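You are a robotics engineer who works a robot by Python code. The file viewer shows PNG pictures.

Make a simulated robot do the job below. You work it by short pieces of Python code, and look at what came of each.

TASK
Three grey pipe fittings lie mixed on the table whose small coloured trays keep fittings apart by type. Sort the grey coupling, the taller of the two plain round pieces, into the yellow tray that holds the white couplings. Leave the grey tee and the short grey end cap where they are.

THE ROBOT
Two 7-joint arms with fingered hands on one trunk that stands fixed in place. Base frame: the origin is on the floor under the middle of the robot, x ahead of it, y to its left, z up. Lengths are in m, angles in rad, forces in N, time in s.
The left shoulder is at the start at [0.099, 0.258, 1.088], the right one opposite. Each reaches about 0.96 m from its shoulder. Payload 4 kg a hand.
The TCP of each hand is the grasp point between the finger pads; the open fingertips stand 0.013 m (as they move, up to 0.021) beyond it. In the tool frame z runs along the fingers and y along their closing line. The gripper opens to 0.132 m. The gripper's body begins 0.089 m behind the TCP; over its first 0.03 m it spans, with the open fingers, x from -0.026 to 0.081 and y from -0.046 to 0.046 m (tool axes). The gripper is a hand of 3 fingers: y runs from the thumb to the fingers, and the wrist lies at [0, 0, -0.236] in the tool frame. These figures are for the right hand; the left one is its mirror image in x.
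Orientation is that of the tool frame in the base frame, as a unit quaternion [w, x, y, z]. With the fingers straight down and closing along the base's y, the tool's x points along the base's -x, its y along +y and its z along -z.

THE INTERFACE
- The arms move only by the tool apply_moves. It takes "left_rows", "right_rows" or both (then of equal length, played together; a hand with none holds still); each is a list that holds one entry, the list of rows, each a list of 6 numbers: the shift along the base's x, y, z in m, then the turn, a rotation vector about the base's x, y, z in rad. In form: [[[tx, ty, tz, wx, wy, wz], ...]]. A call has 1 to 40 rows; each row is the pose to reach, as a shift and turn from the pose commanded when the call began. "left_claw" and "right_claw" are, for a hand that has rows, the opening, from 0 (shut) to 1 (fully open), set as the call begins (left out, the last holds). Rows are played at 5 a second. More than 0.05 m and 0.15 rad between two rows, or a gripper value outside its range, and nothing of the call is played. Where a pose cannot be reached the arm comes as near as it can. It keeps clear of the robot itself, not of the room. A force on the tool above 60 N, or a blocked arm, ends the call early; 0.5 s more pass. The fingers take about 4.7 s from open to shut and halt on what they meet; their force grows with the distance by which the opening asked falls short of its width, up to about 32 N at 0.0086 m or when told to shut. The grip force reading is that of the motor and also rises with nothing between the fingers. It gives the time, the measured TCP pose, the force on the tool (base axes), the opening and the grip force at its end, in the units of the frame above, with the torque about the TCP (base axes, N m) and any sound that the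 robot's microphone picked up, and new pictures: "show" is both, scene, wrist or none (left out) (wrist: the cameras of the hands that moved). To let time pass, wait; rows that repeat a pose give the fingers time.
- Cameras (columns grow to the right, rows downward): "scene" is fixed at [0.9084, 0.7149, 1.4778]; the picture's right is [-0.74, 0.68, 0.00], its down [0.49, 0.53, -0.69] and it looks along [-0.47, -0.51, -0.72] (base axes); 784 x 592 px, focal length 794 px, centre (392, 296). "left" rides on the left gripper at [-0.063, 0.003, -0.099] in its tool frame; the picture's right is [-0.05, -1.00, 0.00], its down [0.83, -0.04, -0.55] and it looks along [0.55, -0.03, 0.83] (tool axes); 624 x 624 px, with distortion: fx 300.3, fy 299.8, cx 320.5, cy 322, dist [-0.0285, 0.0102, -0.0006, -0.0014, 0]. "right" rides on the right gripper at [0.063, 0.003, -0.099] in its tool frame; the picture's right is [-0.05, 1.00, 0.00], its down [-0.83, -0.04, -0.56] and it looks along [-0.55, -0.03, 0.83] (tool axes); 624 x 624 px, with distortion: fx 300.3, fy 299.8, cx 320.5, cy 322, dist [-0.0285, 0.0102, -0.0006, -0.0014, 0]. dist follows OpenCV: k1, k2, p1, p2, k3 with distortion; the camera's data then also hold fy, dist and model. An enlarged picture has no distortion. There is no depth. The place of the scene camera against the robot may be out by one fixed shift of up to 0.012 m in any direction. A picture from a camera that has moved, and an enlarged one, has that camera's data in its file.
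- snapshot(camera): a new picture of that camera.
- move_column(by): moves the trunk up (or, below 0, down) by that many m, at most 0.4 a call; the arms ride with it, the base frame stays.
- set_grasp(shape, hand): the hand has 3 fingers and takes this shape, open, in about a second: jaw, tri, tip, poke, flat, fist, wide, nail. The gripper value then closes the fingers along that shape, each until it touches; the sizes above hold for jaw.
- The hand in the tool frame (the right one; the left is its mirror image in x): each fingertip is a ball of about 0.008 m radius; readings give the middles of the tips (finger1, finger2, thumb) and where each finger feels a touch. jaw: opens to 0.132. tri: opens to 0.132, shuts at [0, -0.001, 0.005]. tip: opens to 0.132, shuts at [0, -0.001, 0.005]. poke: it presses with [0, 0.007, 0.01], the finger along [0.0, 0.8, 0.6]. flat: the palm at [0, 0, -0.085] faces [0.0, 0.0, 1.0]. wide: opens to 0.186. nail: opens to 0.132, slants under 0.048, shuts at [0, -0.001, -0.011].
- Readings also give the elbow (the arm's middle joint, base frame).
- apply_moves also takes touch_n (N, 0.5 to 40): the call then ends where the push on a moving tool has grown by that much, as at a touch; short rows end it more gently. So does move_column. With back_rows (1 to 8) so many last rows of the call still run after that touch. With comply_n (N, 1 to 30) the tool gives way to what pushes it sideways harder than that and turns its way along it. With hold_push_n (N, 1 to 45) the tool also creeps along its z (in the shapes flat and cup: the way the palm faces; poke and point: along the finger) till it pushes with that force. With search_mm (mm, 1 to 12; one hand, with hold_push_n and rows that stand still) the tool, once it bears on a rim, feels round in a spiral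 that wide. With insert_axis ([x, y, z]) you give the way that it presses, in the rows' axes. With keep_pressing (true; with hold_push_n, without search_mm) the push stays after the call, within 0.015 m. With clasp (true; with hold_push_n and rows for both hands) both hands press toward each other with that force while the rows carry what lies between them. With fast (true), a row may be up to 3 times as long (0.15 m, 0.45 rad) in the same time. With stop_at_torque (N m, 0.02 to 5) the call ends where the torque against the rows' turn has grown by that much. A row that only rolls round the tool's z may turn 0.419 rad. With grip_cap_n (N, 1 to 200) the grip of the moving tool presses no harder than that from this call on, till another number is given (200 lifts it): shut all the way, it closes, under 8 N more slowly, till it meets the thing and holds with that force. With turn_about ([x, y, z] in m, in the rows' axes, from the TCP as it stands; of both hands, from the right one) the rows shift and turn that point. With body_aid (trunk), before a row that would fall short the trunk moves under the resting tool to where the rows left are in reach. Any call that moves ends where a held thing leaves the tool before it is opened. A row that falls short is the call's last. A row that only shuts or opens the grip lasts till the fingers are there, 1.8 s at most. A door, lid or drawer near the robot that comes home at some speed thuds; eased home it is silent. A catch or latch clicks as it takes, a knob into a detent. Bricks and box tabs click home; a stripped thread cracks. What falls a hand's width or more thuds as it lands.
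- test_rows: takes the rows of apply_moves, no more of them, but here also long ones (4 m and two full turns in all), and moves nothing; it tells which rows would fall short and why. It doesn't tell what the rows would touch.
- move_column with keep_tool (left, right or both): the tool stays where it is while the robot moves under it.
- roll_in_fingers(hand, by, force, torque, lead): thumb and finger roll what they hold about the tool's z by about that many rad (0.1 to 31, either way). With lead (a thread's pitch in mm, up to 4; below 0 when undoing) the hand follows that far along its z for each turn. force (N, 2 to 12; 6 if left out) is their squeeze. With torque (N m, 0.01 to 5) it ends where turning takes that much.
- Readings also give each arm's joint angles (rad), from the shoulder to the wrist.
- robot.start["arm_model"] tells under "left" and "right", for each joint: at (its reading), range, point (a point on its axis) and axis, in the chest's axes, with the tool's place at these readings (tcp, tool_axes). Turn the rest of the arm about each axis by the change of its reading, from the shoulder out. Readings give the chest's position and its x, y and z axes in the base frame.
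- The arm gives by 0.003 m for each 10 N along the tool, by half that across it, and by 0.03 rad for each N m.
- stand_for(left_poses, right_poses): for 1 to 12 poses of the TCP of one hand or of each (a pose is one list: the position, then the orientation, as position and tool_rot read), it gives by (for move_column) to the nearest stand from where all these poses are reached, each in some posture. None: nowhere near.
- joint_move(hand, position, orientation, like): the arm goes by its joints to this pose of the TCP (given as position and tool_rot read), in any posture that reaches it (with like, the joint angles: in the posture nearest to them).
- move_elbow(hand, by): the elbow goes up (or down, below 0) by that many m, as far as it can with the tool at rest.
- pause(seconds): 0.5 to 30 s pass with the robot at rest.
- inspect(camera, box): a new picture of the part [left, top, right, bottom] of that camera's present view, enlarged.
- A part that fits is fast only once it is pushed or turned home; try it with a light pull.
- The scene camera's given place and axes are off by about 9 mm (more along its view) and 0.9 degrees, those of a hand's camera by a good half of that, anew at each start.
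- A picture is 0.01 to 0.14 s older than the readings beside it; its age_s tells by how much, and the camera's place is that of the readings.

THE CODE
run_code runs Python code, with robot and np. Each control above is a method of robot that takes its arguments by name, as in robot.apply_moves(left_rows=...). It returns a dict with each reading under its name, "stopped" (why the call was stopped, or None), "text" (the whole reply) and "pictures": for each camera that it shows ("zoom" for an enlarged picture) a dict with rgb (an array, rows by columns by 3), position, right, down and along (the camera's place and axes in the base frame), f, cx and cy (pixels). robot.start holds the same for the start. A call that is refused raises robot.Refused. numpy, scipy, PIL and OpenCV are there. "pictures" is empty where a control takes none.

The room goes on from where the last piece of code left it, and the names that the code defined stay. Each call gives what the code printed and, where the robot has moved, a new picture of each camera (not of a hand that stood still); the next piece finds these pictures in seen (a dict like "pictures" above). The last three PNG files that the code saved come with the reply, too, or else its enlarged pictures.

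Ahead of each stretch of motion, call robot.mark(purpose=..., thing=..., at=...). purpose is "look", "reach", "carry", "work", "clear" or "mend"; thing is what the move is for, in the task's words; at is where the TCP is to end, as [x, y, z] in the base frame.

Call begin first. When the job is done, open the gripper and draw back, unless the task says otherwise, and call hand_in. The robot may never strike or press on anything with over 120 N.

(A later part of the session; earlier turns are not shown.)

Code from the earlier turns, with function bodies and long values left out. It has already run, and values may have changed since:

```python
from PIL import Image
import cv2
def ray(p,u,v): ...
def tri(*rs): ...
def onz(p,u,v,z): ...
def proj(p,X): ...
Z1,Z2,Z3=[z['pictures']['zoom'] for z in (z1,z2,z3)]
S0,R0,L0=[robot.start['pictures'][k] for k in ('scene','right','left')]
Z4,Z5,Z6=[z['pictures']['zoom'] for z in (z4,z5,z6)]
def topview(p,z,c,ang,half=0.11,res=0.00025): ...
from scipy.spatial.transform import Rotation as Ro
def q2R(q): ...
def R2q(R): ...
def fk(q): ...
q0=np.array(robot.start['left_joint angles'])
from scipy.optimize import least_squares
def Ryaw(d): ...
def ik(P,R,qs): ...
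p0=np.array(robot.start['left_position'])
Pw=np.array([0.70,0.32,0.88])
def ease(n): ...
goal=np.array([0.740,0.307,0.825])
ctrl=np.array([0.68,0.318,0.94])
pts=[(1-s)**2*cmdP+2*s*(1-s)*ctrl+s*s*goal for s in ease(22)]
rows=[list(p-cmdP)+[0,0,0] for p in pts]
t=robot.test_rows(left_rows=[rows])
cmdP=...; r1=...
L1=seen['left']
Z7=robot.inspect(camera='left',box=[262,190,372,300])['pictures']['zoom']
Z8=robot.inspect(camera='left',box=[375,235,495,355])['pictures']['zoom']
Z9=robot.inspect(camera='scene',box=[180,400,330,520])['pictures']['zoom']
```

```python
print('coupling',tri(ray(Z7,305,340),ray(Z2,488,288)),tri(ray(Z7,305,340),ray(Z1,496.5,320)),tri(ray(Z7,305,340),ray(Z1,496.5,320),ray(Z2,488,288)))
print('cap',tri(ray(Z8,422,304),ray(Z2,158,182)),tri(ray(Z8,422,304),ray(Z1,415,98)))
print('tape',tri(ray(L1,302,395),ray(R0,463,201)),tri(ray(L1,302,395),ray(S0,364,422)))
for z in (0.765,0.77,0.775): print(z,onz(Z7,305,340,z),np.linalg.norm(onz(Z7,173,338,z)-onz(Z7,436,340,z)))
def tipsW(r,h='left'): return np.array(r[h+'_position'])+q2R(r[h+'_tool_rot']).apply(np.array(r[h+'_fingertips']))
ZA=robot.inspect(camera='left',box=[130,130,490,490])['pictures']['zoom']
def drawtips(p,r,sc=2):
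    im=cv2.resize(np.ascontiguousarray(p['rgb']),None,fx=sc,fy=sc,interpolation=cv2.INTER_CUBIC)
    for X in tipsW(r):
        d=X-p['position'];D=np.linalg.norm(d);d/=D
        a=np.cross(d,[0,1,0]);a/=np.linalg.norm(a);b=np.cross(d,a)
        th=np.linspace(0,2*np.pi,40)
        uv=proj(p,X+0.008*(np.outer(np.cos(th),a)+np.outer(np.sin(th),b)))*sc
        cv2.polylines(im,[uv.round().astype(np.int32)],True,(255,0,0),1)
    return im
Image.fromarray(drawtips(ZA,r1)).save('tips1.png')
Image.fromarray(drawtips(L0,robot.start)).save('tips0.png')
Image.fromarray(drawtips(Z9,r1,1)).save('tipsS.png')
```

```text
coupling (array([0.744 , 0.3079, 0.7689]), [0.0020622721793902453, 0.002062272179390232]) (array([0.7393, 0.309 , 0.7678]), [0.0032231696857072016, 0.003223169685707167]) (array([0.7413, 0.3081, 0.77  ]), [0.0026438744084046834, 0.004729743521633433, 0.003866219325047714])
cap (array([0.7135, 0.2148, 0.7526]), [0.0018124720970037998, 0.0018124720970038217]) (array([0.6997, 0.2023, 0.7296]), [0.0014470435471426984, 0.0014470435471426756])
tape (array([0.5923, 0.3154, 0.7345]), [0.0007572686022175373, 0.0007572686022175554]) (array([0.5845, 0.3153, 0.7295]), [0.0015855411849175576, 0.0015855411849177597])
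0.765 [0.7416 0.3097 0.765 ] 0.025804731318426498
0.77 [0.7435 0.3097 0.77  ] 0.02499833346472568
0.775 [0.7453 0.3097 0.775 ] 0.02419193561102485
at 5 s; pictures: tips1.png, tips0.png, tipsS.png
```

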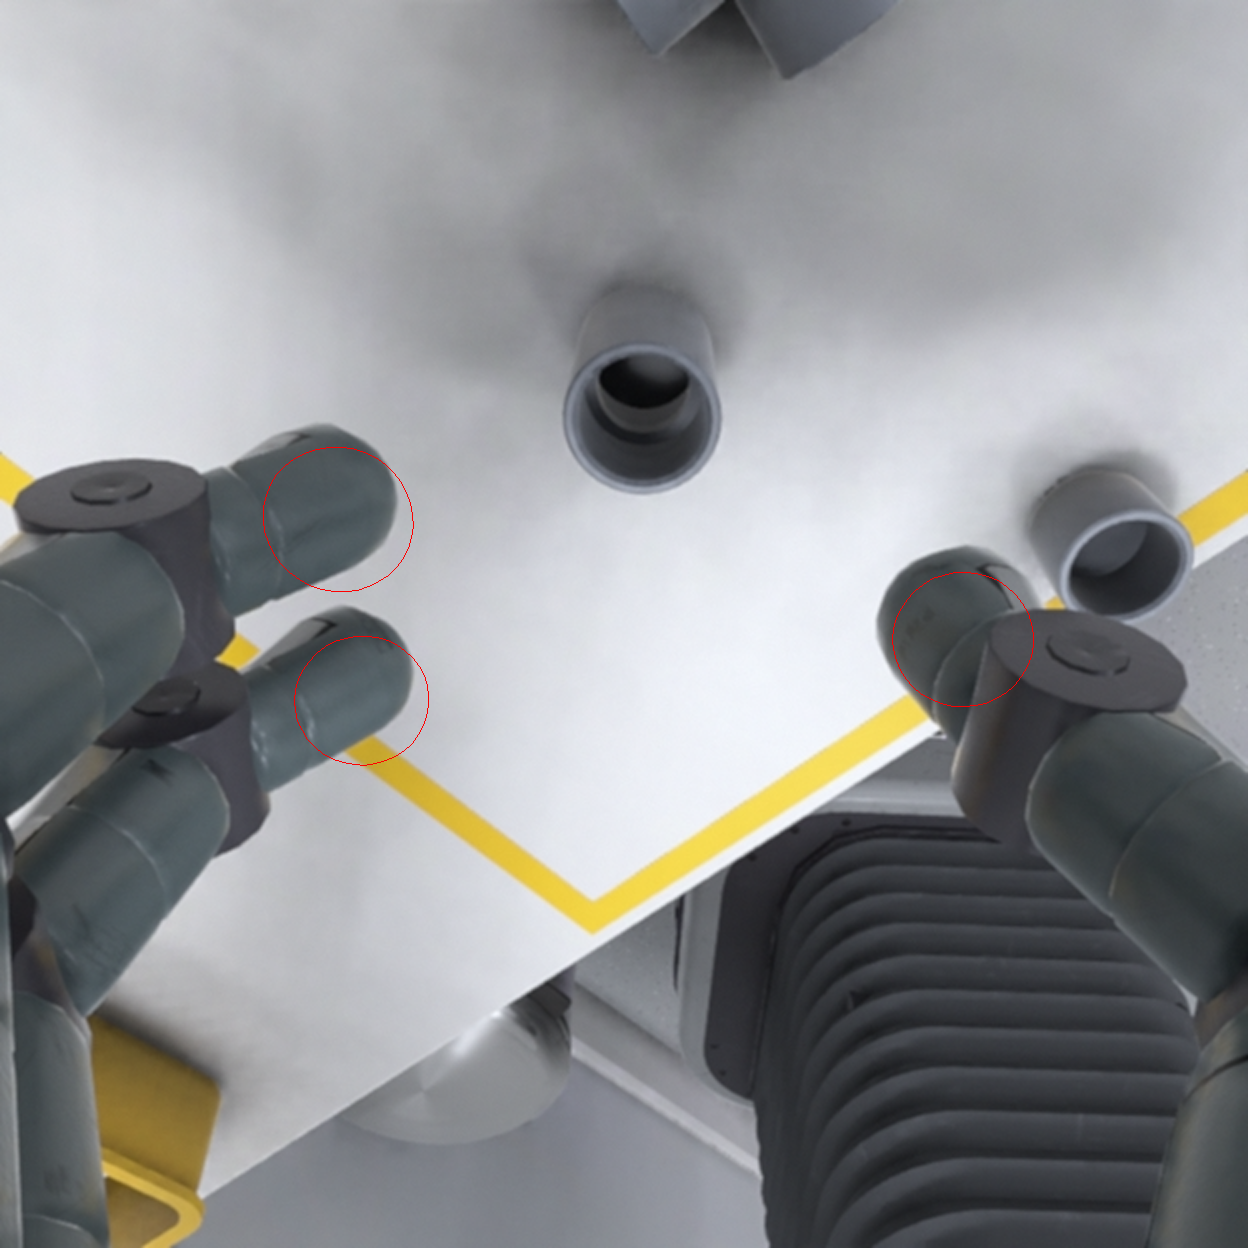

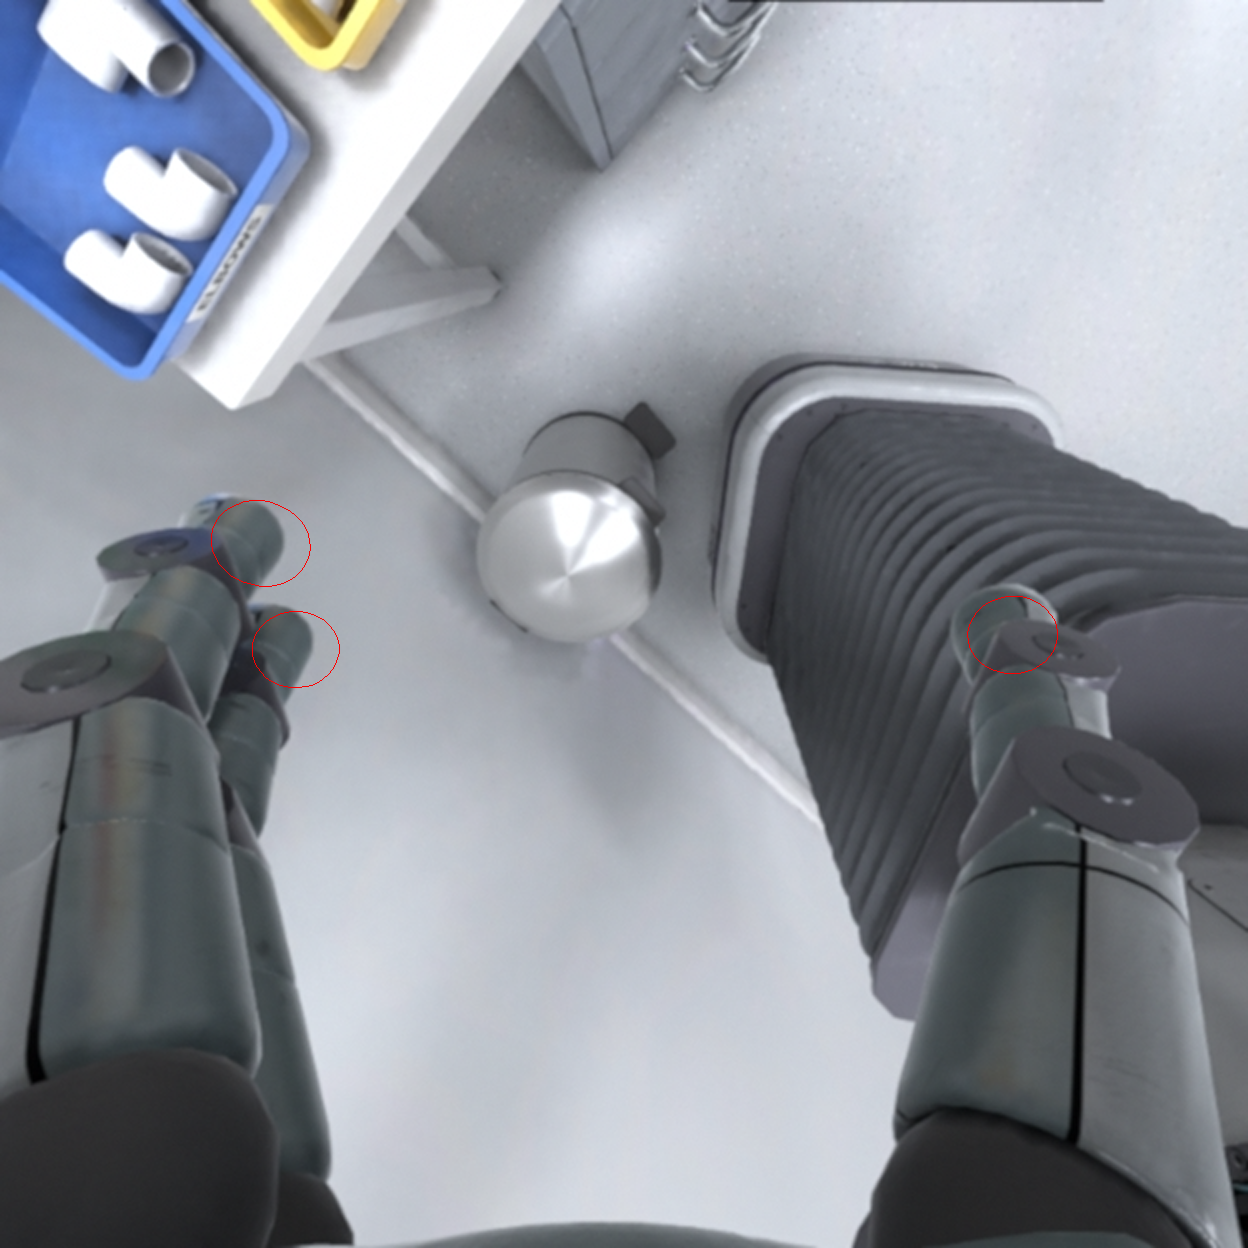

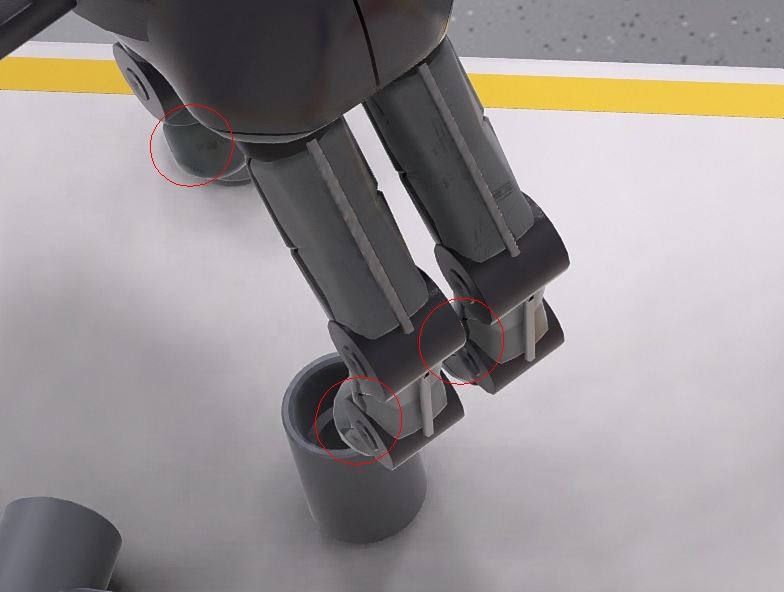

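```python
def toolplane(p,r,u,v,xt):
    o,d=ray(p,u,v);R=q2R(r['left_tool_rot']);o=R.inv().apply(o-np.array(r['left_position']));d=R.inv().apply(d)
    return o+d*(xt-o[0])/d[0]
for n,uv,xt in [('f dip',(110,488),-0.0215),('f dip L',(15,510),-0.0205),('f dip R',(207,485),-0.0205),('t dip',(1088,655),-0.0115),('t dip L',(990,640),-0.0105),('t dip R',(1186,690),-0.0105)]:
    print(n,toolplane(ZA,r1,(uv[0]+16)/2,(uv[1]+22)/2,xt))
for n,uv,xt in [('f pip',(62,329),-0.0225),('t pip',(548,388),-0.0125)]:
    print(n,toolplane(L1,r1,uv[0]+4.6,uv[1]+6.4,xt))
for n,uv,xt in [('f dip',(80,273),-0.0215),('t dip',(529,323),-0.0115),('f pip',(32,335),-0.0225),('t pip',(551,388),-0.0125)]:
    print('open',n,toolplane(L0,robot.start,uv[0]+4.6,uv[1]+6.4,xt))
# coupling height from bottom arc
for z in (0.728,0.73,0.732,0.734): print(z,onz(Z7,307,119,z)-onz(Z7,305,214,0.769))
```

```text
f dip [-0.0215  0.0479 -0.0141]
f dip L [-0.0205  0.055  -0.0173]
f dip R [-0.0205  0.0408 -0.0105]
t dip [-0.0115 -0.0423 -0.0192]
t dip L [-0.0105 -0.0342 -0.0158]
t dip R [-0.0105 -0.0504 -0.0228]
f pip [-0.0225  0.0551 -0.0465]
t pip [-0.0125 -0.0564 -0.0489]
open f dip [-0.0215  0.0705 -0.0213]
open t dip [-0.0115 -0.0654 -0.0225]
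open f pip [-0.0225  0.0605 -0.0513]
open t pip [-0.0125 -0.0526 -0.0513]
0.728 [-0.0014  0.0002 -0.041 ]
0.73 [-0.0009  0.0002 -0.039 ]
0.732 [-0.0005  0.0002 -0.037 ]
0.734 [ 0.      0.0002 -0.035 ]
at 5 s; pictures: none, as the robot has not moved
```

```python
goal=np.array([0.7403,0.3070,0.767])
d=goal-np.array(r1['left_position'])
rows=[list(d*s)+[0,0,0] for s in ease(7)]
t=robot.test_rows(left_rows=[rows]);print(t['text'])
if t['text'].startswith('every row'):
    robot.mark(purpose='reach',thing='grey coupling',at=goal.tolist())
    r2=robot.apply_moves(left_rows=[rows],left_claw=0.33,show='both');print(r2['text'])
    ZB=robot.inspect(camera='left',box=[210,210,410,410])['pictures']['zoom']
    Image.fromarray(drawtips(ZB,r2,1)).save('tips2.png')
```

```text
every row is in reach
left fingertips at the last pose, as now bent (base frame): [[0.754, 0.341, 0.762], [0.73, 0.341, 0.762], [0.742, 0.269, 0.763]]
t: 7.1
left_position: [0.7404, 0.3062, 0.7696]
left_tool_rot: [-0.001, 0.0, 1.0, 0.0]
left_force: [-0.1, 0.5, -0.3]
left_ft_torque: [0.01, -0.01, 0.04]
left_width: 0.0428
left_grip_force: 0.0
left_shape: jaw
left_fingertips: [[-0.0123, 0.0299, 0.0047], [0.012, 0.0299, 0.0049], [-0.0001, -0.0303, 0.0035]]
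left_joint angles: [-1.15, 2.546, 1.0, 0.937, -1.168, 1.258, -1.328]
left_elbow: [0.3929, 0.4255, 1.1143]
left hand out of reach, approached as far as the arm can: row 7 (row 7: joint 1, 2 at its end (1 is at the shoulder); short by 0.004 m and 0.0 rad)
right_position: [0.5527, 0.1133, 1.0813]
right_tool_rot: [-0.001, -0.001, 1.0, -0.002]
right_force: [0.8, -0.4, 0.1]
right_ft_torque: [0.0, -0.03, -0.03]
right_width: 0.1323
right_grip_force: 0.0
right_shape: jaw
right_fingertips: [[0.0114, 0.0744, 0.0052], [-0.0123, 0.0737, 0.0047], [0.0003, -0.0757, 0.0038]]
right_joint angles: [2.018, -0.037, -1.138, 1.408, 1.682, -2.016, -0.063]
right_elbow: [0.4308, -0.2126, 1.1582]
left joints allow a turn about the tool's z of: [1.571, -4.363]
trunk travel left (down, up): [-0.135, 0.327]
chest position: [0.0668, 0.0018, 1.0961]
chest axes: [[0.9614, -0.0004, -0.2753], [0.0, 1.0, -0.0016], [0.2753, 0.0016, 0.9614]]
at 7 s; pictures: scene, left, tips2.png
```

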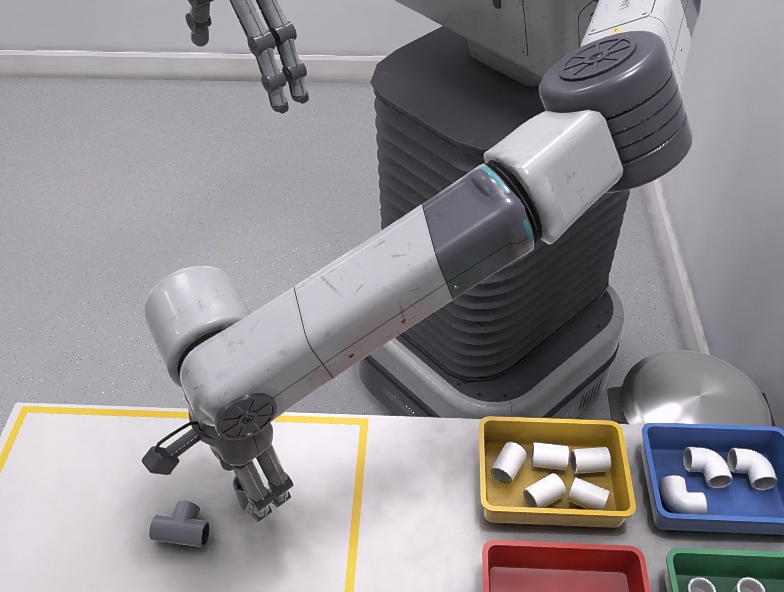

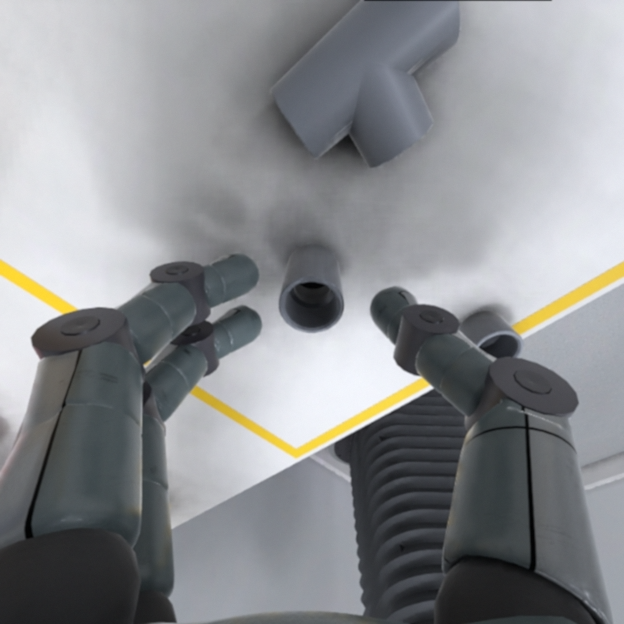

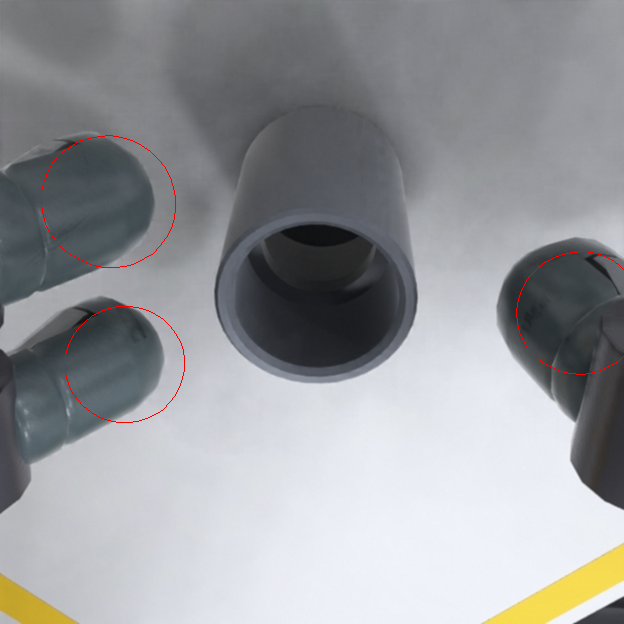

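```python
L2=seen['left']
print(tri(ray(Z7,305,339),ray(ZB,316,294)))
print('tape',tri(ray(L1,302,395),ray(L2,297.5,452)))
for z in (0.764,0.766,0.768,0.77,0.772): print(z,onz(ZB,316,294,z),onz(Z7,305,339,z),np.linalg.norm(onz(ZB,215,295,z)-onz(ZB,417.5,297,z)),np.linalg.norm(onz(Z7,173,338,z)-onz(Z7,436,340,z)))
print(tipsW(r2))
for d in ([0,0,0,0,0,0],[0,0,-0.002,0,0,0],[-0.002,0,-0.002,0,0,0],[0,0,-0.002,0,-0.02,0],[0,0,-0.002,-0.02,0,0],[0,0,-0.002,0,0,-0.1]):
    print(d,robot.test_rows(left_rows=[[d]])['text'])
ZC=robot.inspect(camera='scene',box=[200,450,320,540])['pictures']['zoom']
```

```text
(array([0.743 , 0.31  , 0.7685]), [0.000301187458978919, 0.0003011874589788821])
tape (array([0.5946, 0.3162, 0.737 ]), [0.00012137991372183221, 0.00012137991372189808])
0.764 [0.7404 0.3103 0.764 ] [0.7414 0.3097 0.764 ] 0.026705785189592796 0.02596601088916667
0.766 [0.7416 0.3103 0.766 ] [0.7421 0.3097 0.766 ] 0.02620094993081035 0.025643451747686334
0.768 [0.7427 0.3103 0.768 ] [0.7428 0.3097 0.768 ] 0.025696114672027853 0.025320892606206007
0.77 [0.7439 0.3103 0.77  ] [0.7436 0.3097 0.77  ] 0.02519127941324535 0.02499833346472568
0.772 [0.7451 0.3103 0.772 ] [0.7443 0.3097 0.772 ] 0.024686444154462906 0.024675774323245286
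[[0.7527 0.3361 0.7649]
 [0.7284 0.3361 0.7647]
 [0.7405 0.2759 0.7661]]
[0, 0, 0, 0, 0, 0] every row is in reach
left fingertips at the last pose, as now bent (base frame): [[0.752, 0.337, 0.766], [0.728, 0.337, 0.766], [0.74, 0.276, 0.767]]
[0, 0, -0.002, 0, 0, 0] every row is in reach
left fingertips at the last pose, as now bent (base frame): [[0.752, 0.337, 0.764], [0.728, 0.337, 0.764], [0.74, 0.276, 0.765]]
[-0.002, 0, -0.002, 0, 0, 0] every row is in reach
left fingertips at the last pose, as now bent (base frame): [[0.75, 0.337, 0.764], [0.726, 0.337, 0.764], [0.738, 0.276, 0.765]]
[0, 0, -0.002, 0, -0.02, 0] every row is in reach
left fingertips at the last pose, as now bent (base frame): [[0.752, 0.337, 0.764], [0.728, 0.337, 0.764], [0.74, 0.276, 0.765]]
[0, 0, -0.002, -0.02, 0, 0] every row is in reach
left fingertips at the last pose, as now bent (base frame): [[0.752, 0.337, 0.763], [0.728, 0.337, 0.763], [0.74, 0.276, 0.766]]
[0, 0, -0.002, 0, 0, -0.1] every row is in reach
left fingertips at the last pose, as now bent (base frame): [[0.755, 0.335, 0.764], [0.731, 0.338, 0.764], [0.737, 0.276, 0.765]]
at 7 s; pictures: scene, 056_zoom.png
```

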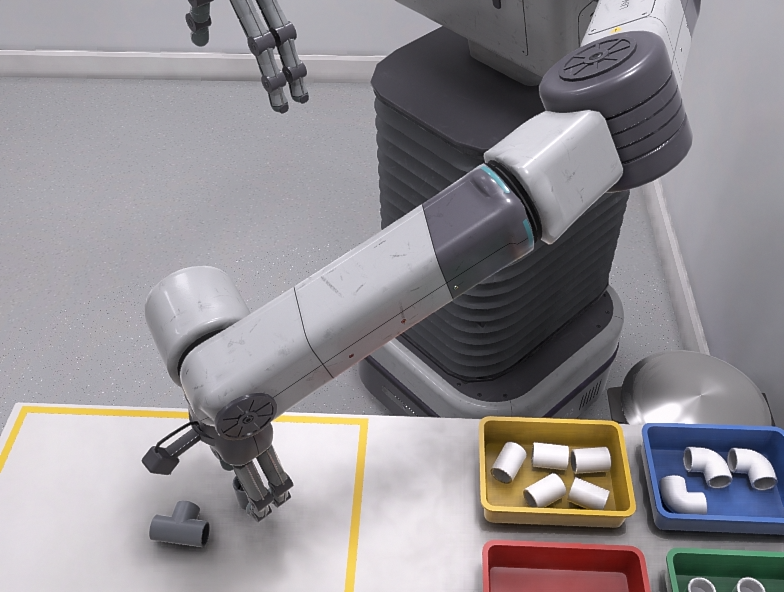

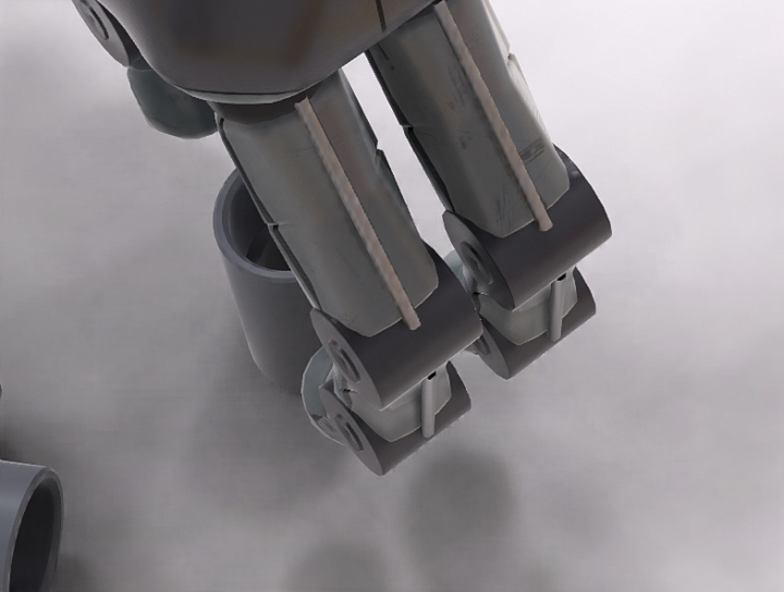

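```python
Image.fromarray(drawtips(ZC,r2,1)).save('tipsS2.png')
print('thumb',tri(ray(ZC,179,84),ray(ZB,568,303)))
print('f1',tri(ray(ZC,353,388),ray(ZB,89,196)))
print('top',tri(ray(Z1,496.5,320),ray(ZB,316,294)))
qc=np.array(r2['left_joint angles']);pc,Tc,_=fk(qc)
def ik2(P,R):
    def f(x):
        q=np.r_[x[0],qc[1],x[1:]];p,T,_=fk(q)
        return np.r_[(p-P)*10,(Ro.from_matrix(T)*R.inv()).as_rotvec()*3]
    return least_squares(f,np.delete(qc,1)).x
for d in ([0,0,-0.003,0,0,0],[0,0,-0.003,0,-0.01,0],[0,0,-0.003,0,0.01,0],[0,0,-0.003,0.01,0,0],[0,0,-0.003,-0.01,0,0],[0,0.001,-0.003,0,0,0],[0.001,0,-0.003,0,0,0],[0,0,0.02,0,0,0],[-0.01,0.01,0.03,0,0,0]):
    print(d,ik2(pc+d[:3],Ro.from_rotvec(d[3:])*Ro.from_matrix(Tc)))
```

```text
thumb (array([0.7356, 0.2734, 0.7585]), [0.002159013439556642, 0.0021590134395567664])
f1 (array([0.7495, 0.3381, 0.7641]), [0.003319147576741261, 0.003319147576741286])
top (array([0.7383, 0.3089, 0.7659]), [0.0030958140289301344, 0.003095814028930213])
[0, 0, -0.003, 0, 0, 0] [-1.1578  1.0062  0.9344 -1.1735  1.256  -1.3279]
[0, 0, -0.003, 0, -0.01, 0] [-1.1381  0.969   0.9508 -1.1502  1.2313 -1.3254]
[0, 0, -0.003, 0, 0.01, 0] [-1.1794  1.0481  0.9176 -1.2006  1.2821 -1.3303]
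[0, 0, -0.003, 0.01, 0, 0] [-1.1656  1.0265  0.9337 -1.1995  1.2663 -1.3185]
[0, 0, -0.003, -0.01, 0, 0] [-1.1505  0.9867  0.9351 -1.148   1.2461 -1.3375]
[0, 0.001, -0.003, 0, 0, 0] [-1.1547  0.9988  0.9343 -1.1676  1.2536 -1.3306]
[0.001, 0, -0.003, 0, 0, 0] [-1.1667  1.0235  0.9272 -1.1857  1.263  -1.3286]
[0, 0, 0.02, 0, 0, 0] [-1.1015  0.9663  0.9518 -1.1369  1.2741 -1.329 ]
[-0.01, 0.01, 0.03, 0, 0, 0] [-0.9867  0.777   1.0239 -1.0001  1.2128 -1.3516]
at 7 s; pictures: tipsS2.png
```

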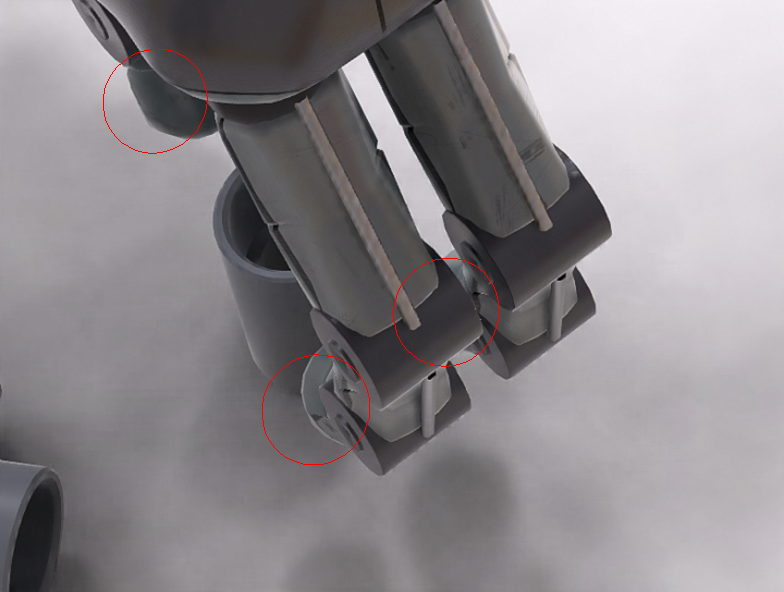

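```python
d=[0,0.0005,-0.0035,0,-0.012,0]
robot.mark(purpose='reach',thing='grey coupling',at=[0.7404,0.3067,0.7662])
r3=robot.apply_moves(left_rows=[[d,d]],left_claw=0.0,grip_cap_n=7.5,show='both');print(r3['text'])
ZD=robot.inspect(camera='left',box=[210,210,410,410])['pictures']['zoom']
```

```text
t: 8.0
left_position: [0.7391, 0.3081, 0.7677]
left_tool_rot: [0.007, 0.0, 1.0, -0.002]
left_force: [0.9, -0.2, -0.7]
left_ft_torque: [0.03, 0.02, 0.02]
left_width: 0.025
left_grip_force: 0.1
left_shape: jaw
left_fingertips: [[-0.0114, 0.0211, 0.0053], [0.012, 0.0213, 0.0055], [0.0007, -0.022, 0.0032]]
left_joint angles: [-1.148, 2.534, 0.997, 0.958, -1.178, 1.232, -1.318]
left_elbow: [0.3943, 0.4312, 1.1167]
right_position: [0.5527, 0.1133, 1.0811]
right_tool_rot: [-0.001, -0.001, 1.0, -0.002]
right_force: [-0.3, 0.2, -0.5]
right_ft_torque: [-0.04, -0.03, 0.02]
right_width: 0.1323
right_grip_force: 0.1
right_shape: jaw
right_fingertips: [[0.0114, 0.0744, 0.0052], [-0.0123, 0.0737, 0.0047], [0.0003, -0.0757, 0.0038]]
right_joint angles: [2.018, -0.037, -1.138, 1.408, 1.682, -2.016, -0.065]
right_elbow: [0.4308, -0.2126, 1.1582]
left joints allow a turn about the tool's z of: [1.571, -4.363]
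trunk travel left (down, up): [-0.135, 0.327]
chest position: [0.0667, 0.0018, 1.0961]
chest axes: [[0.9614, -0.0005, -0.2753], [0.0, 1.0, -0.0016], [0.2753, 0.0016, 0.9614]]
at 8 s; pictures: scene, left, 059_zoom.png
```

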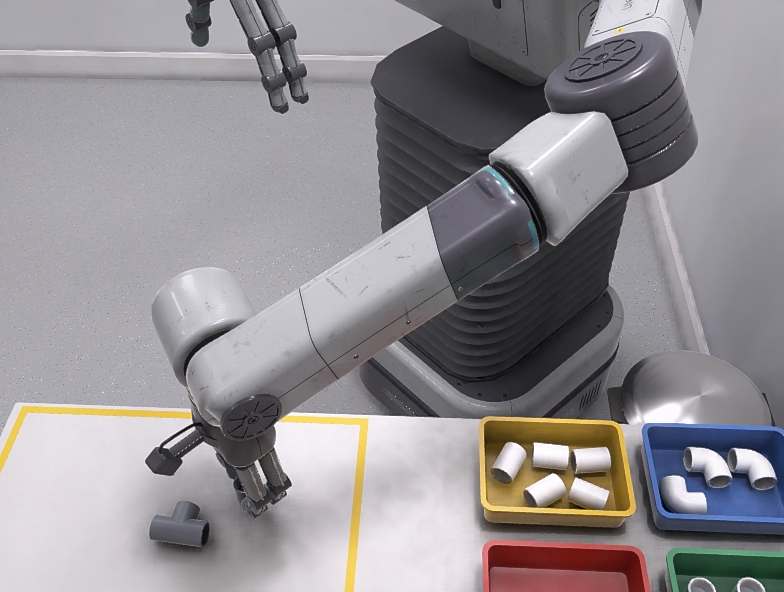

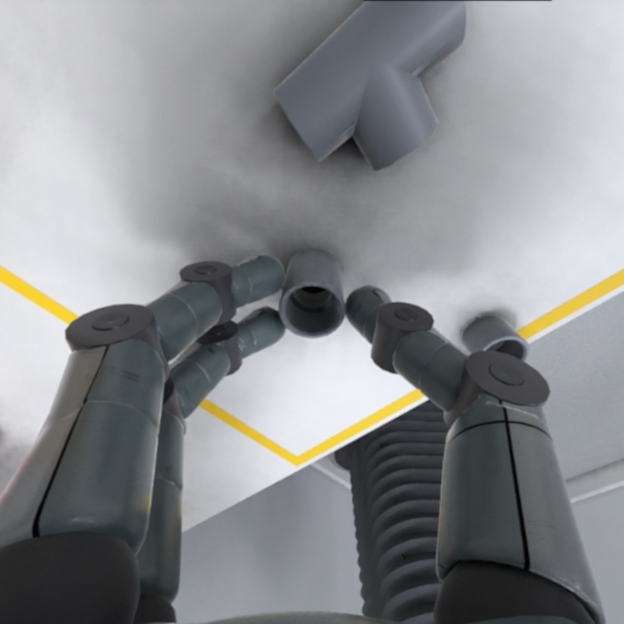

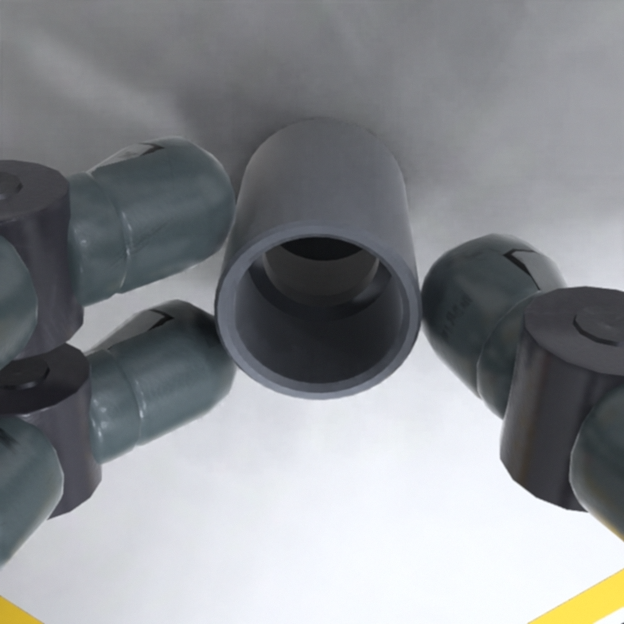

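```python
s=robot.snapshot(camera='left');print(s['text'],list(s.keys()))
ZD=robot.inspect(camera='left',box=[210,210,410,410])['pictures']['zoom']
ZE=robot.inspect(camera='scene',box=[200,450,320,540])['pictures']['zoom']
ZF=robot.inspect(camera='right',box=[400,260,500,360])['pictures']['zoom']
```

```text
taken ['stopped', 'text', 'taken', 'pictures']
at 8 s; pictures: 062_zoom.png, 063_zoom.png, 064_zoom.png
```

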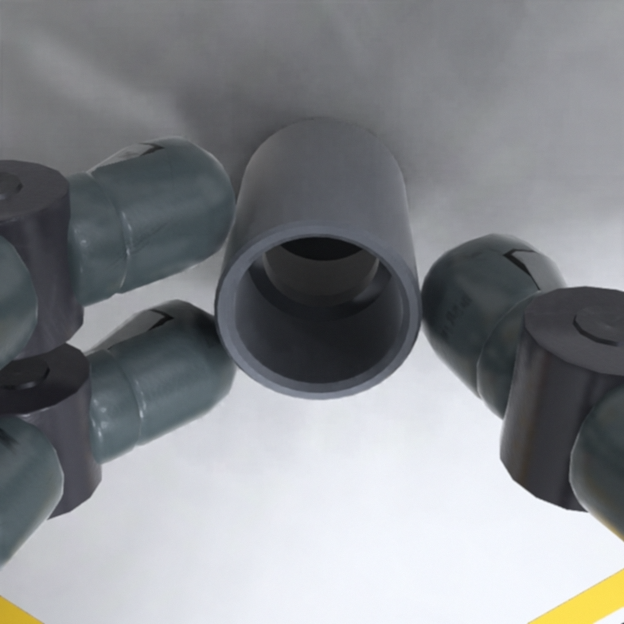

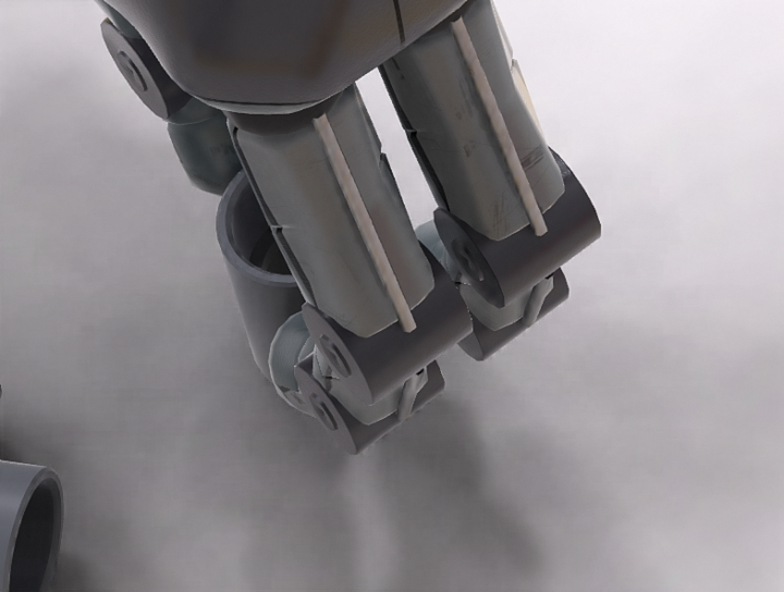

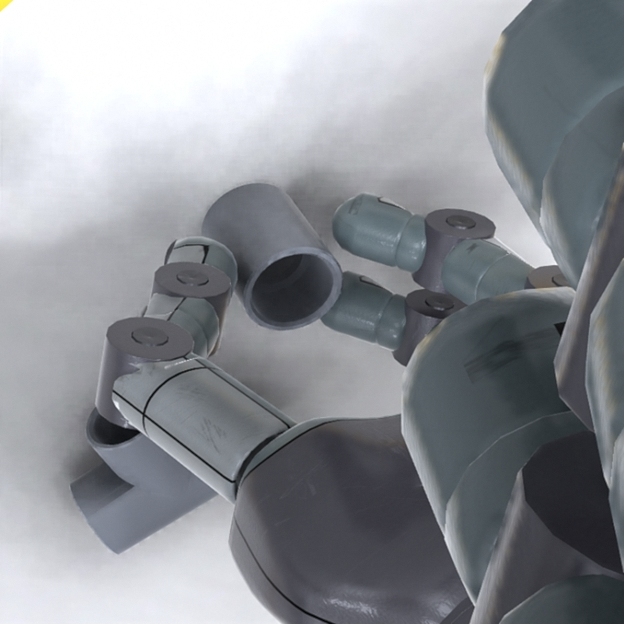

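```python
r4=robot.apply_moves(left_rows=[[[0]*6]],left_claw=0.0,grip_cap_n=7.5,show='wrist')
def brief(r): print('\n'.join(l for l in r['text'].split('\n') if not l.startswith(('right','chest','trunk'))))
brief(r4)
ZD=robot.inspect(camera='left',box=[210,210,410,410])['pictures']['zoom']
ZF=robot.inspect(camera='right',box=[400,260,500,360])['pictures']['zoom']
```

```text
t: 8.8
left_position: [0.7393, 0.308, 0.7676]
left_tool_rot: [0.007, 0.0, 1.0, -0.002]
left_force: [-0.4, -0.5, 0.0]
left_mean force: [-0.1, 0.2, 0.39]
left_ft_torque: [0.02, 0.0, -0.01]
left_width: 0.0176
left_grip_force: 4.4
left_shape: jaw
left_fingertips: [[-0.0117, 0.0172, 0.0049], [0.0125, 0.0162, 0.0055], [0.0006, -0.0178, 0.0034]]
left_touch: [[-0.0073, 0.0123, 0.0051], [0.0064, 0.0116, 0.0046], [-0.0001, -0.011, 0.0041]]
left_joint angles: [-1.148, 2.534, 0.997, 0.958, -1.178, 1.232, -1.319]
left_elbow: [0.3943, 0.4312, 1.1167]
left joints allow a turn about the tool's z of: [1.571, -4.363]
at 9 s; pictures: scene, left, 066_zoom.png, 067_zoom.png
```

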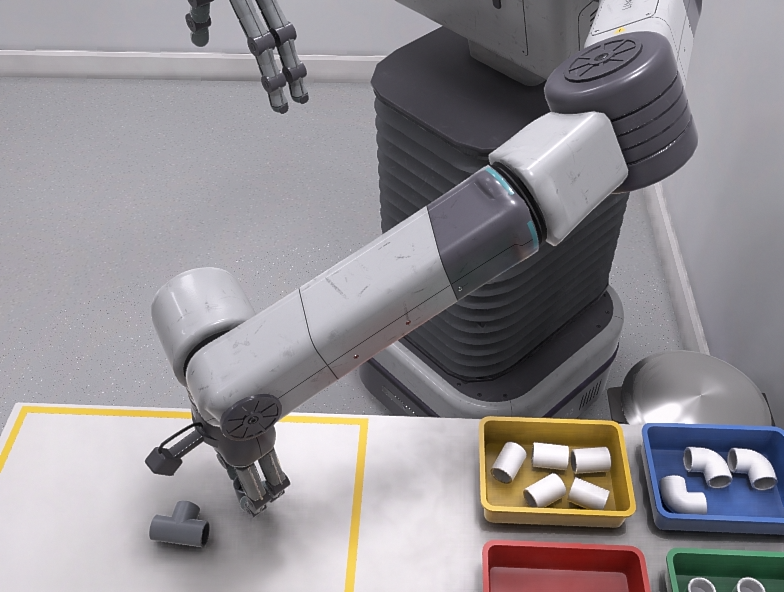

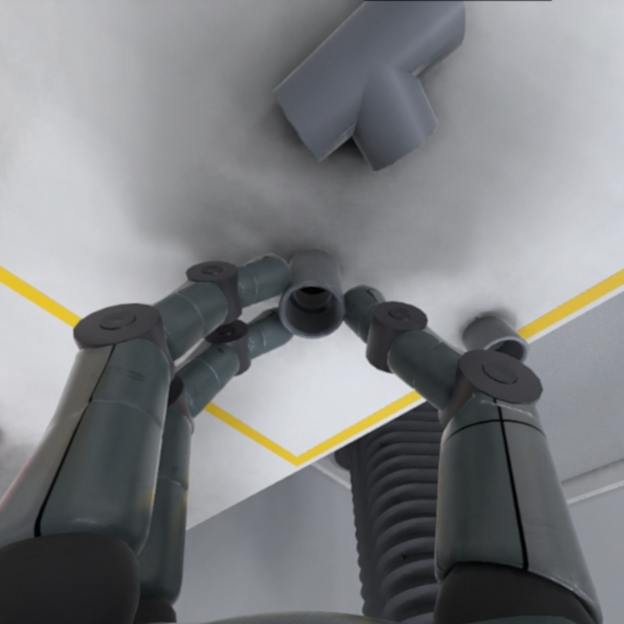

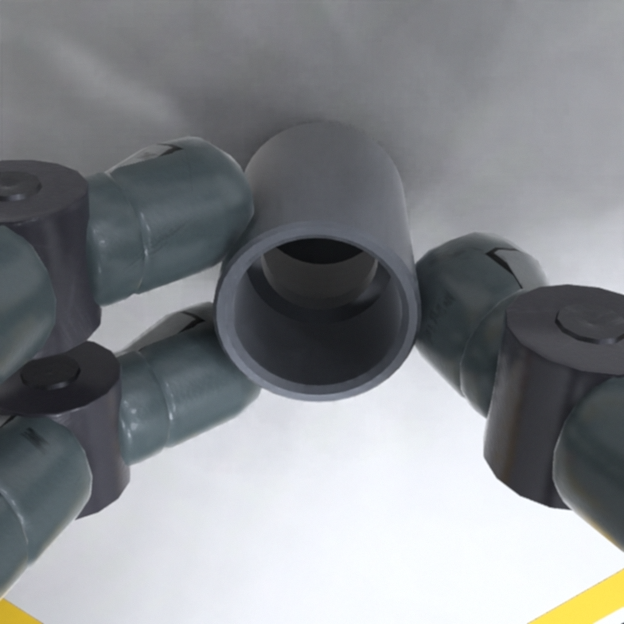

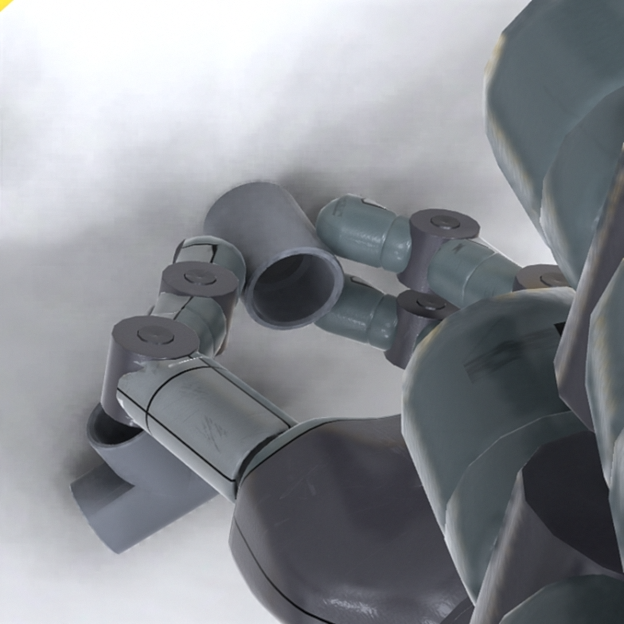

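```python
P0=np.array(r4['left_position']);goal=np.array([0.545,0.493,0.826])
c1=P0+np.array([-0.01,0.005,0.12]);c2=goal+np.array([0.04,-0.04,0.06])
ss=np.linspace(0,1,400)[:,None]
B=(1-ss)**3*P0+3*ss*(1-ss)**2*c1+3*ss**2*(1-ss)*c2+ss**3*goal
al=np.r_[0,np.cumsum(np.linalg.norm(np.diff(B,axis=0),axis=1))];al/=al[-1]
w=(Ryaw(90)*q2R(r4['left_tool_rot']).inv()).as_rotvec()
E=ease(22)
rows=[[np.interp(s,al,B[:,k])-P0[k] for k in range(3)]+list(w*np.clip((s-0.06)/0.94,0,1)) for s in E]
D=np.diff(np.array(rows),axis=0);print(np.linalg.norm(D[:,:3],axis=1).max(),np.linalg.norm(D[:,3:],axis=1).max())
t=robot.test_rows(left_rows=[rows]);print(t['text'])
if t['text'].startswith('every row'):
    robot.mark(purpose='carry',thing='grey coupling',at=goal.tolist())
    r5=robot.apply_moves(left_rows=[rows],show='both');brief(r5)
    ZG=robot.inspect(camera='left',box=[180,170,440,430])['pictures']['zoom']
    ZH=robot.inspect(camera='scene',box=[440,390,660,550])['pictures']['zoom']
```

```text
0.023198261616508543 0.1189123231355197
every row is in reach
left fingertips at the last pose, as now bent (base frame): [[0.528, 0.504, 0.821], [0.529, 0.48, 0.821], [0.563, 0.492, 0.822]]
t: 13.7
left_position: [0.5452, 0.4928, 0.8256]
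left_tool_rot: [-0.001, -0.707, 0.708, 0.001]
left_force: [-0.3, 0.0, -1.0]
left_ft_torque: [-0.01, -0.02, 0.01]
left_width: 0.0165
left_grip_force: 5.9
left_shape: jaw
left_fingertips: [[-0.0118, 0.0174, 0.0065], [0.0119, 0.0151, 0.0047], [0.0006, -0.0178, 0.0034]]
left_touch: [[-0.008, 0.013, 0.0049], [0.0073, 0.0113, 0.0053], [0.0001, -0.0108, 0.0034]]
left_joint angles: [-0.592, 1.785, 0.702, 1.602, -1.436, 1.395, 0.171]
left_elbow: [0.1854, 0.5886, 1.1266]
left joints allow a turn about the tool's z of: [3.142, -2.793]
at 14 s; pictures: scene, left, 071_zoom.png, 072_zoom.png
```

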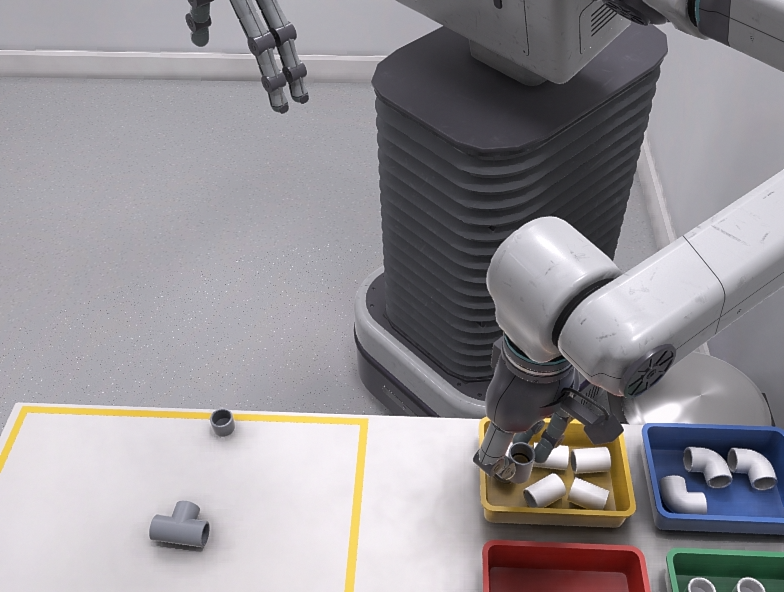

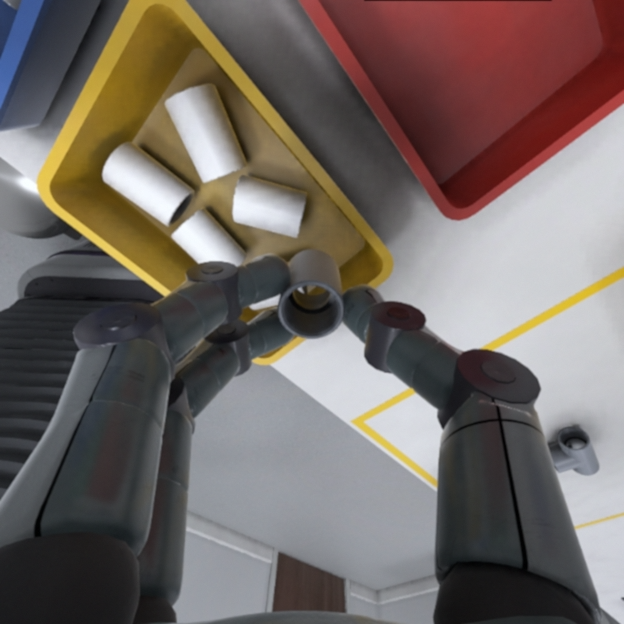

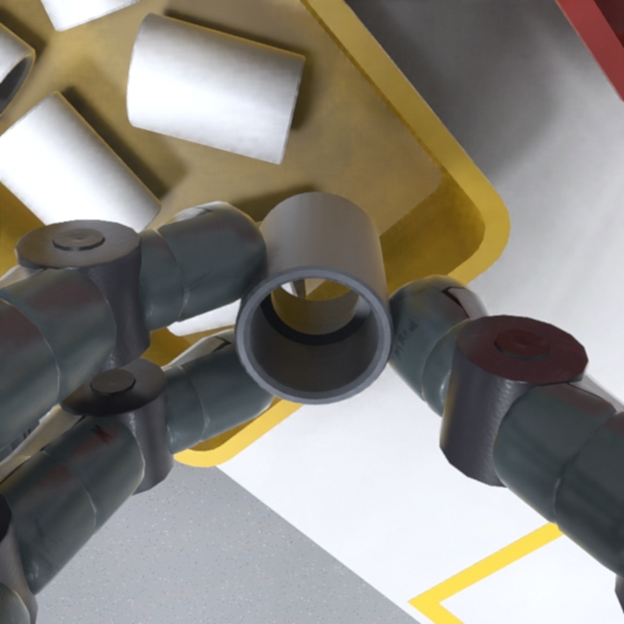

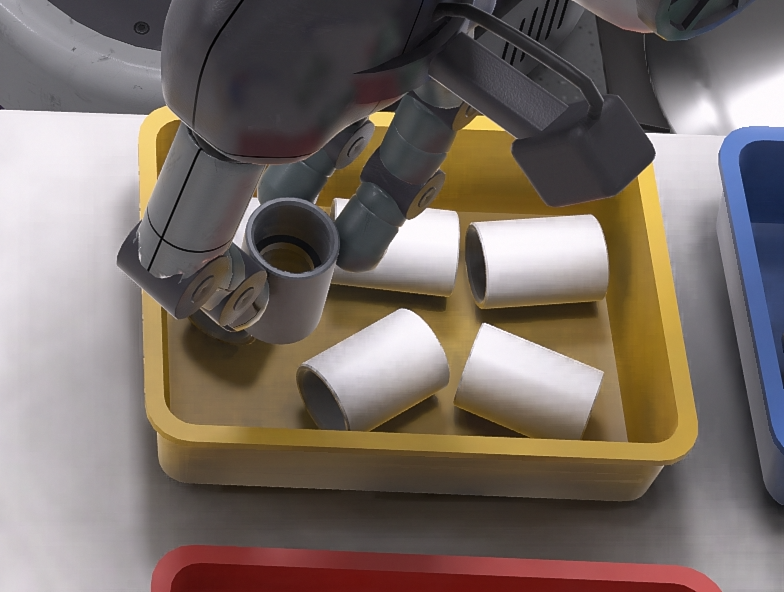

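```python
L3=seen['left']
def corr(p,x):
    M=np.array([p['right'],p['down'],p['along']]).T
    U,_,Vt=np.linalg.svd(M);M=U@Vt
    q=dict(p);q['position']=p['position']+M@x[:3];M2=M@Ro.from_rotvec(x[3:]).as_matrix()
    q['right'],q['down'],q['along']=M2.T;return q
obs={'c':[(0,Z1,496.5,320),(1,Z2,488,288),(2,Z7,305,339),(2,ZB,316,294)],
 'cap':[(0,Z1,415,98),(1,Z2,158,182),(2,Z8,422,304)],
 't1':[(0,S0,364,422),(1,R0,463,201),(2,L1,302,395),(2,L2,297.5,452),(2,ZG,424,602)],
 't2':[(0,S0,24,410),(1,R0,287,356)],
 'A':[(0,Z3,108,109),(1,Z4,401,299),(2,ZG,199,458)],
 'B':[(0,Z3,114,435),(1,Z4,563,598),(2,ZG,497,233)],
 'C':[(0,Z3,608,127),(2,Z5,300,142),(2,L3,44,187)]}
names=list(obs)
def tw(r,v): return np.array(r['left_position'])+q2R(r['left_tool_rot']).apply(v)
def rr(ci,p,u,v,X,x):
    o,d=ray(corr(p,x[6*ci:6*ci+6]),u,v);return np.cross(X-o,d)
def res(x):
    out=[x[0:3]/0.009,x[3:6]/0.009,x[6:9]/0.003,x[9:12]/0.006,x[12:15]/0.003,x[15:18]/0.005]
    Ps=x[19:].reshape(-1,3)
    for n,X in zip(names,Ps):
        for ci,p,u,v in obs[n]: out.append(rr(ci,p,u,v,X,x)/(0.0012 if n in 'ABC' else 0.0007))
    for ci,p,u,v,r in [(2,ZG,314,336,r5),(0,ZH,292,238,r5),(1,ZF,294,288,r4),(2,ZD,318,311,r4)]:
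        out.append(rr(ci,p,u,v,tw(r,[0,0.0013,x[18]]),x)/0.0007)
    out.append([(tw(r4,[0,0.0013,x[18]])[2]-Ps[0][2])/0.0007])
    for X,uv in zip(tipsW(r2),[(89,196),(104,355),(568,303)]): out.append(rr(2,ZB,*uv,X,x)/0.001)
    out.append(rr(0,ZC,179,84,tipsW(r2)[2],x)/0.0015);out.append(rr(0,ZC,353,388,tipsW(r2)[0],x)/0.0015)
    out.append(rr(0,ZH,358,243,tipsW(r5)[0],x)/0.0015);out.append(rr(1,ZF,343,222,tipsW(r4)[1],x)/0.0015)
    return np.concatenate(out)
x0=np.r_[np.zeros(18),-0.002,np.concatenate([tri(*[ray(p,u,v) for _,p,u,v in obs[n]])[0] for n in names])]
sol=least_squares(res,x0,x_scale=0.001);X=sol.x
print(X[:18].reshape(3,6),X[18],dict(zip(names,X[19:].reshape(-1,3))),np.sqrt(np.mean(sol.fun**2)))
cS=lambda p:corr(p,X[0:6]);cR=lambda p:corr(p,X[6:12]);cL=lambda p:corr(p,X[12:18])
print('white4',tri(ray(cS(Z3),336,378),ray(cL(ZG),220,88)))
print('white5',tri(ray(cS(Z3),497,392),ray(cL(L3),206,133)))
def grid(p,z,c=(0.545,0.493),half=0.06,res=0.0002):
    im=topview(p,z,c,0,half=half,res=res).copy();n=im.shape[0];ov=im.copy()
    for k in range(-6,7):
        q=int(n/2+k*0.01/res);col=(255,0,0) if k==0 else (0,120,255)
        cv2.line(ov,(q,0),(q,n),col,1);cv2.line(ov,(0,q),(n,q),col,1)
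    return cv2.addWeighted(ov,0.4,im,0.6,0)
zrim=X[19:].reshape(-1,3)[4:,2].mean()
Image.fromarray(np.hstack([grid(cS(Z3),zrim),grid(cL(L3),zrim)])).save('g1.png')
Image.fromarray(np.hstack([grid(cS(Z3),0.749),grid(cL(L3),0.749)])).save('g2.png')
```

```text
[[ 0.0013  0.0036  0.0023  0.0012 -0.0076 -0.0013]
 [ 0.003  -0.0024  0.0043  0.0001  0.0038 -0.0077]
 [ 0.0021  0.002   0.0027  0.0033 -0.004  -0.0041]] -0.0010009902153392959 {'c': array([0.741 , 0.3082, 0.7686]), 'cap': array([0.7113, 0.2164, 0.7533]), 't1': array([0.591 , 0.3147, 0.7351]), 't2': array([0.8651, 0.0387, 0.73  ]), 'A': array([0.5141, 0.42  , 0.7758]), 'B': array([0.5837, 0.49  , 0.7722]), 'C': array([0.4128, 0.5195, 0.773 ])} 0.6424277413630738
white4 (array([0.5184, 0.5125, 0.7512]), [0.0003186444518064746, 0.000318644451806363])
white5 (array([0.4863, 0.5446, 0.747 ]), [0.0005480757667090567, 0.0005480757667089828])
at 14 s; pictures: g1.png, g2.png
```

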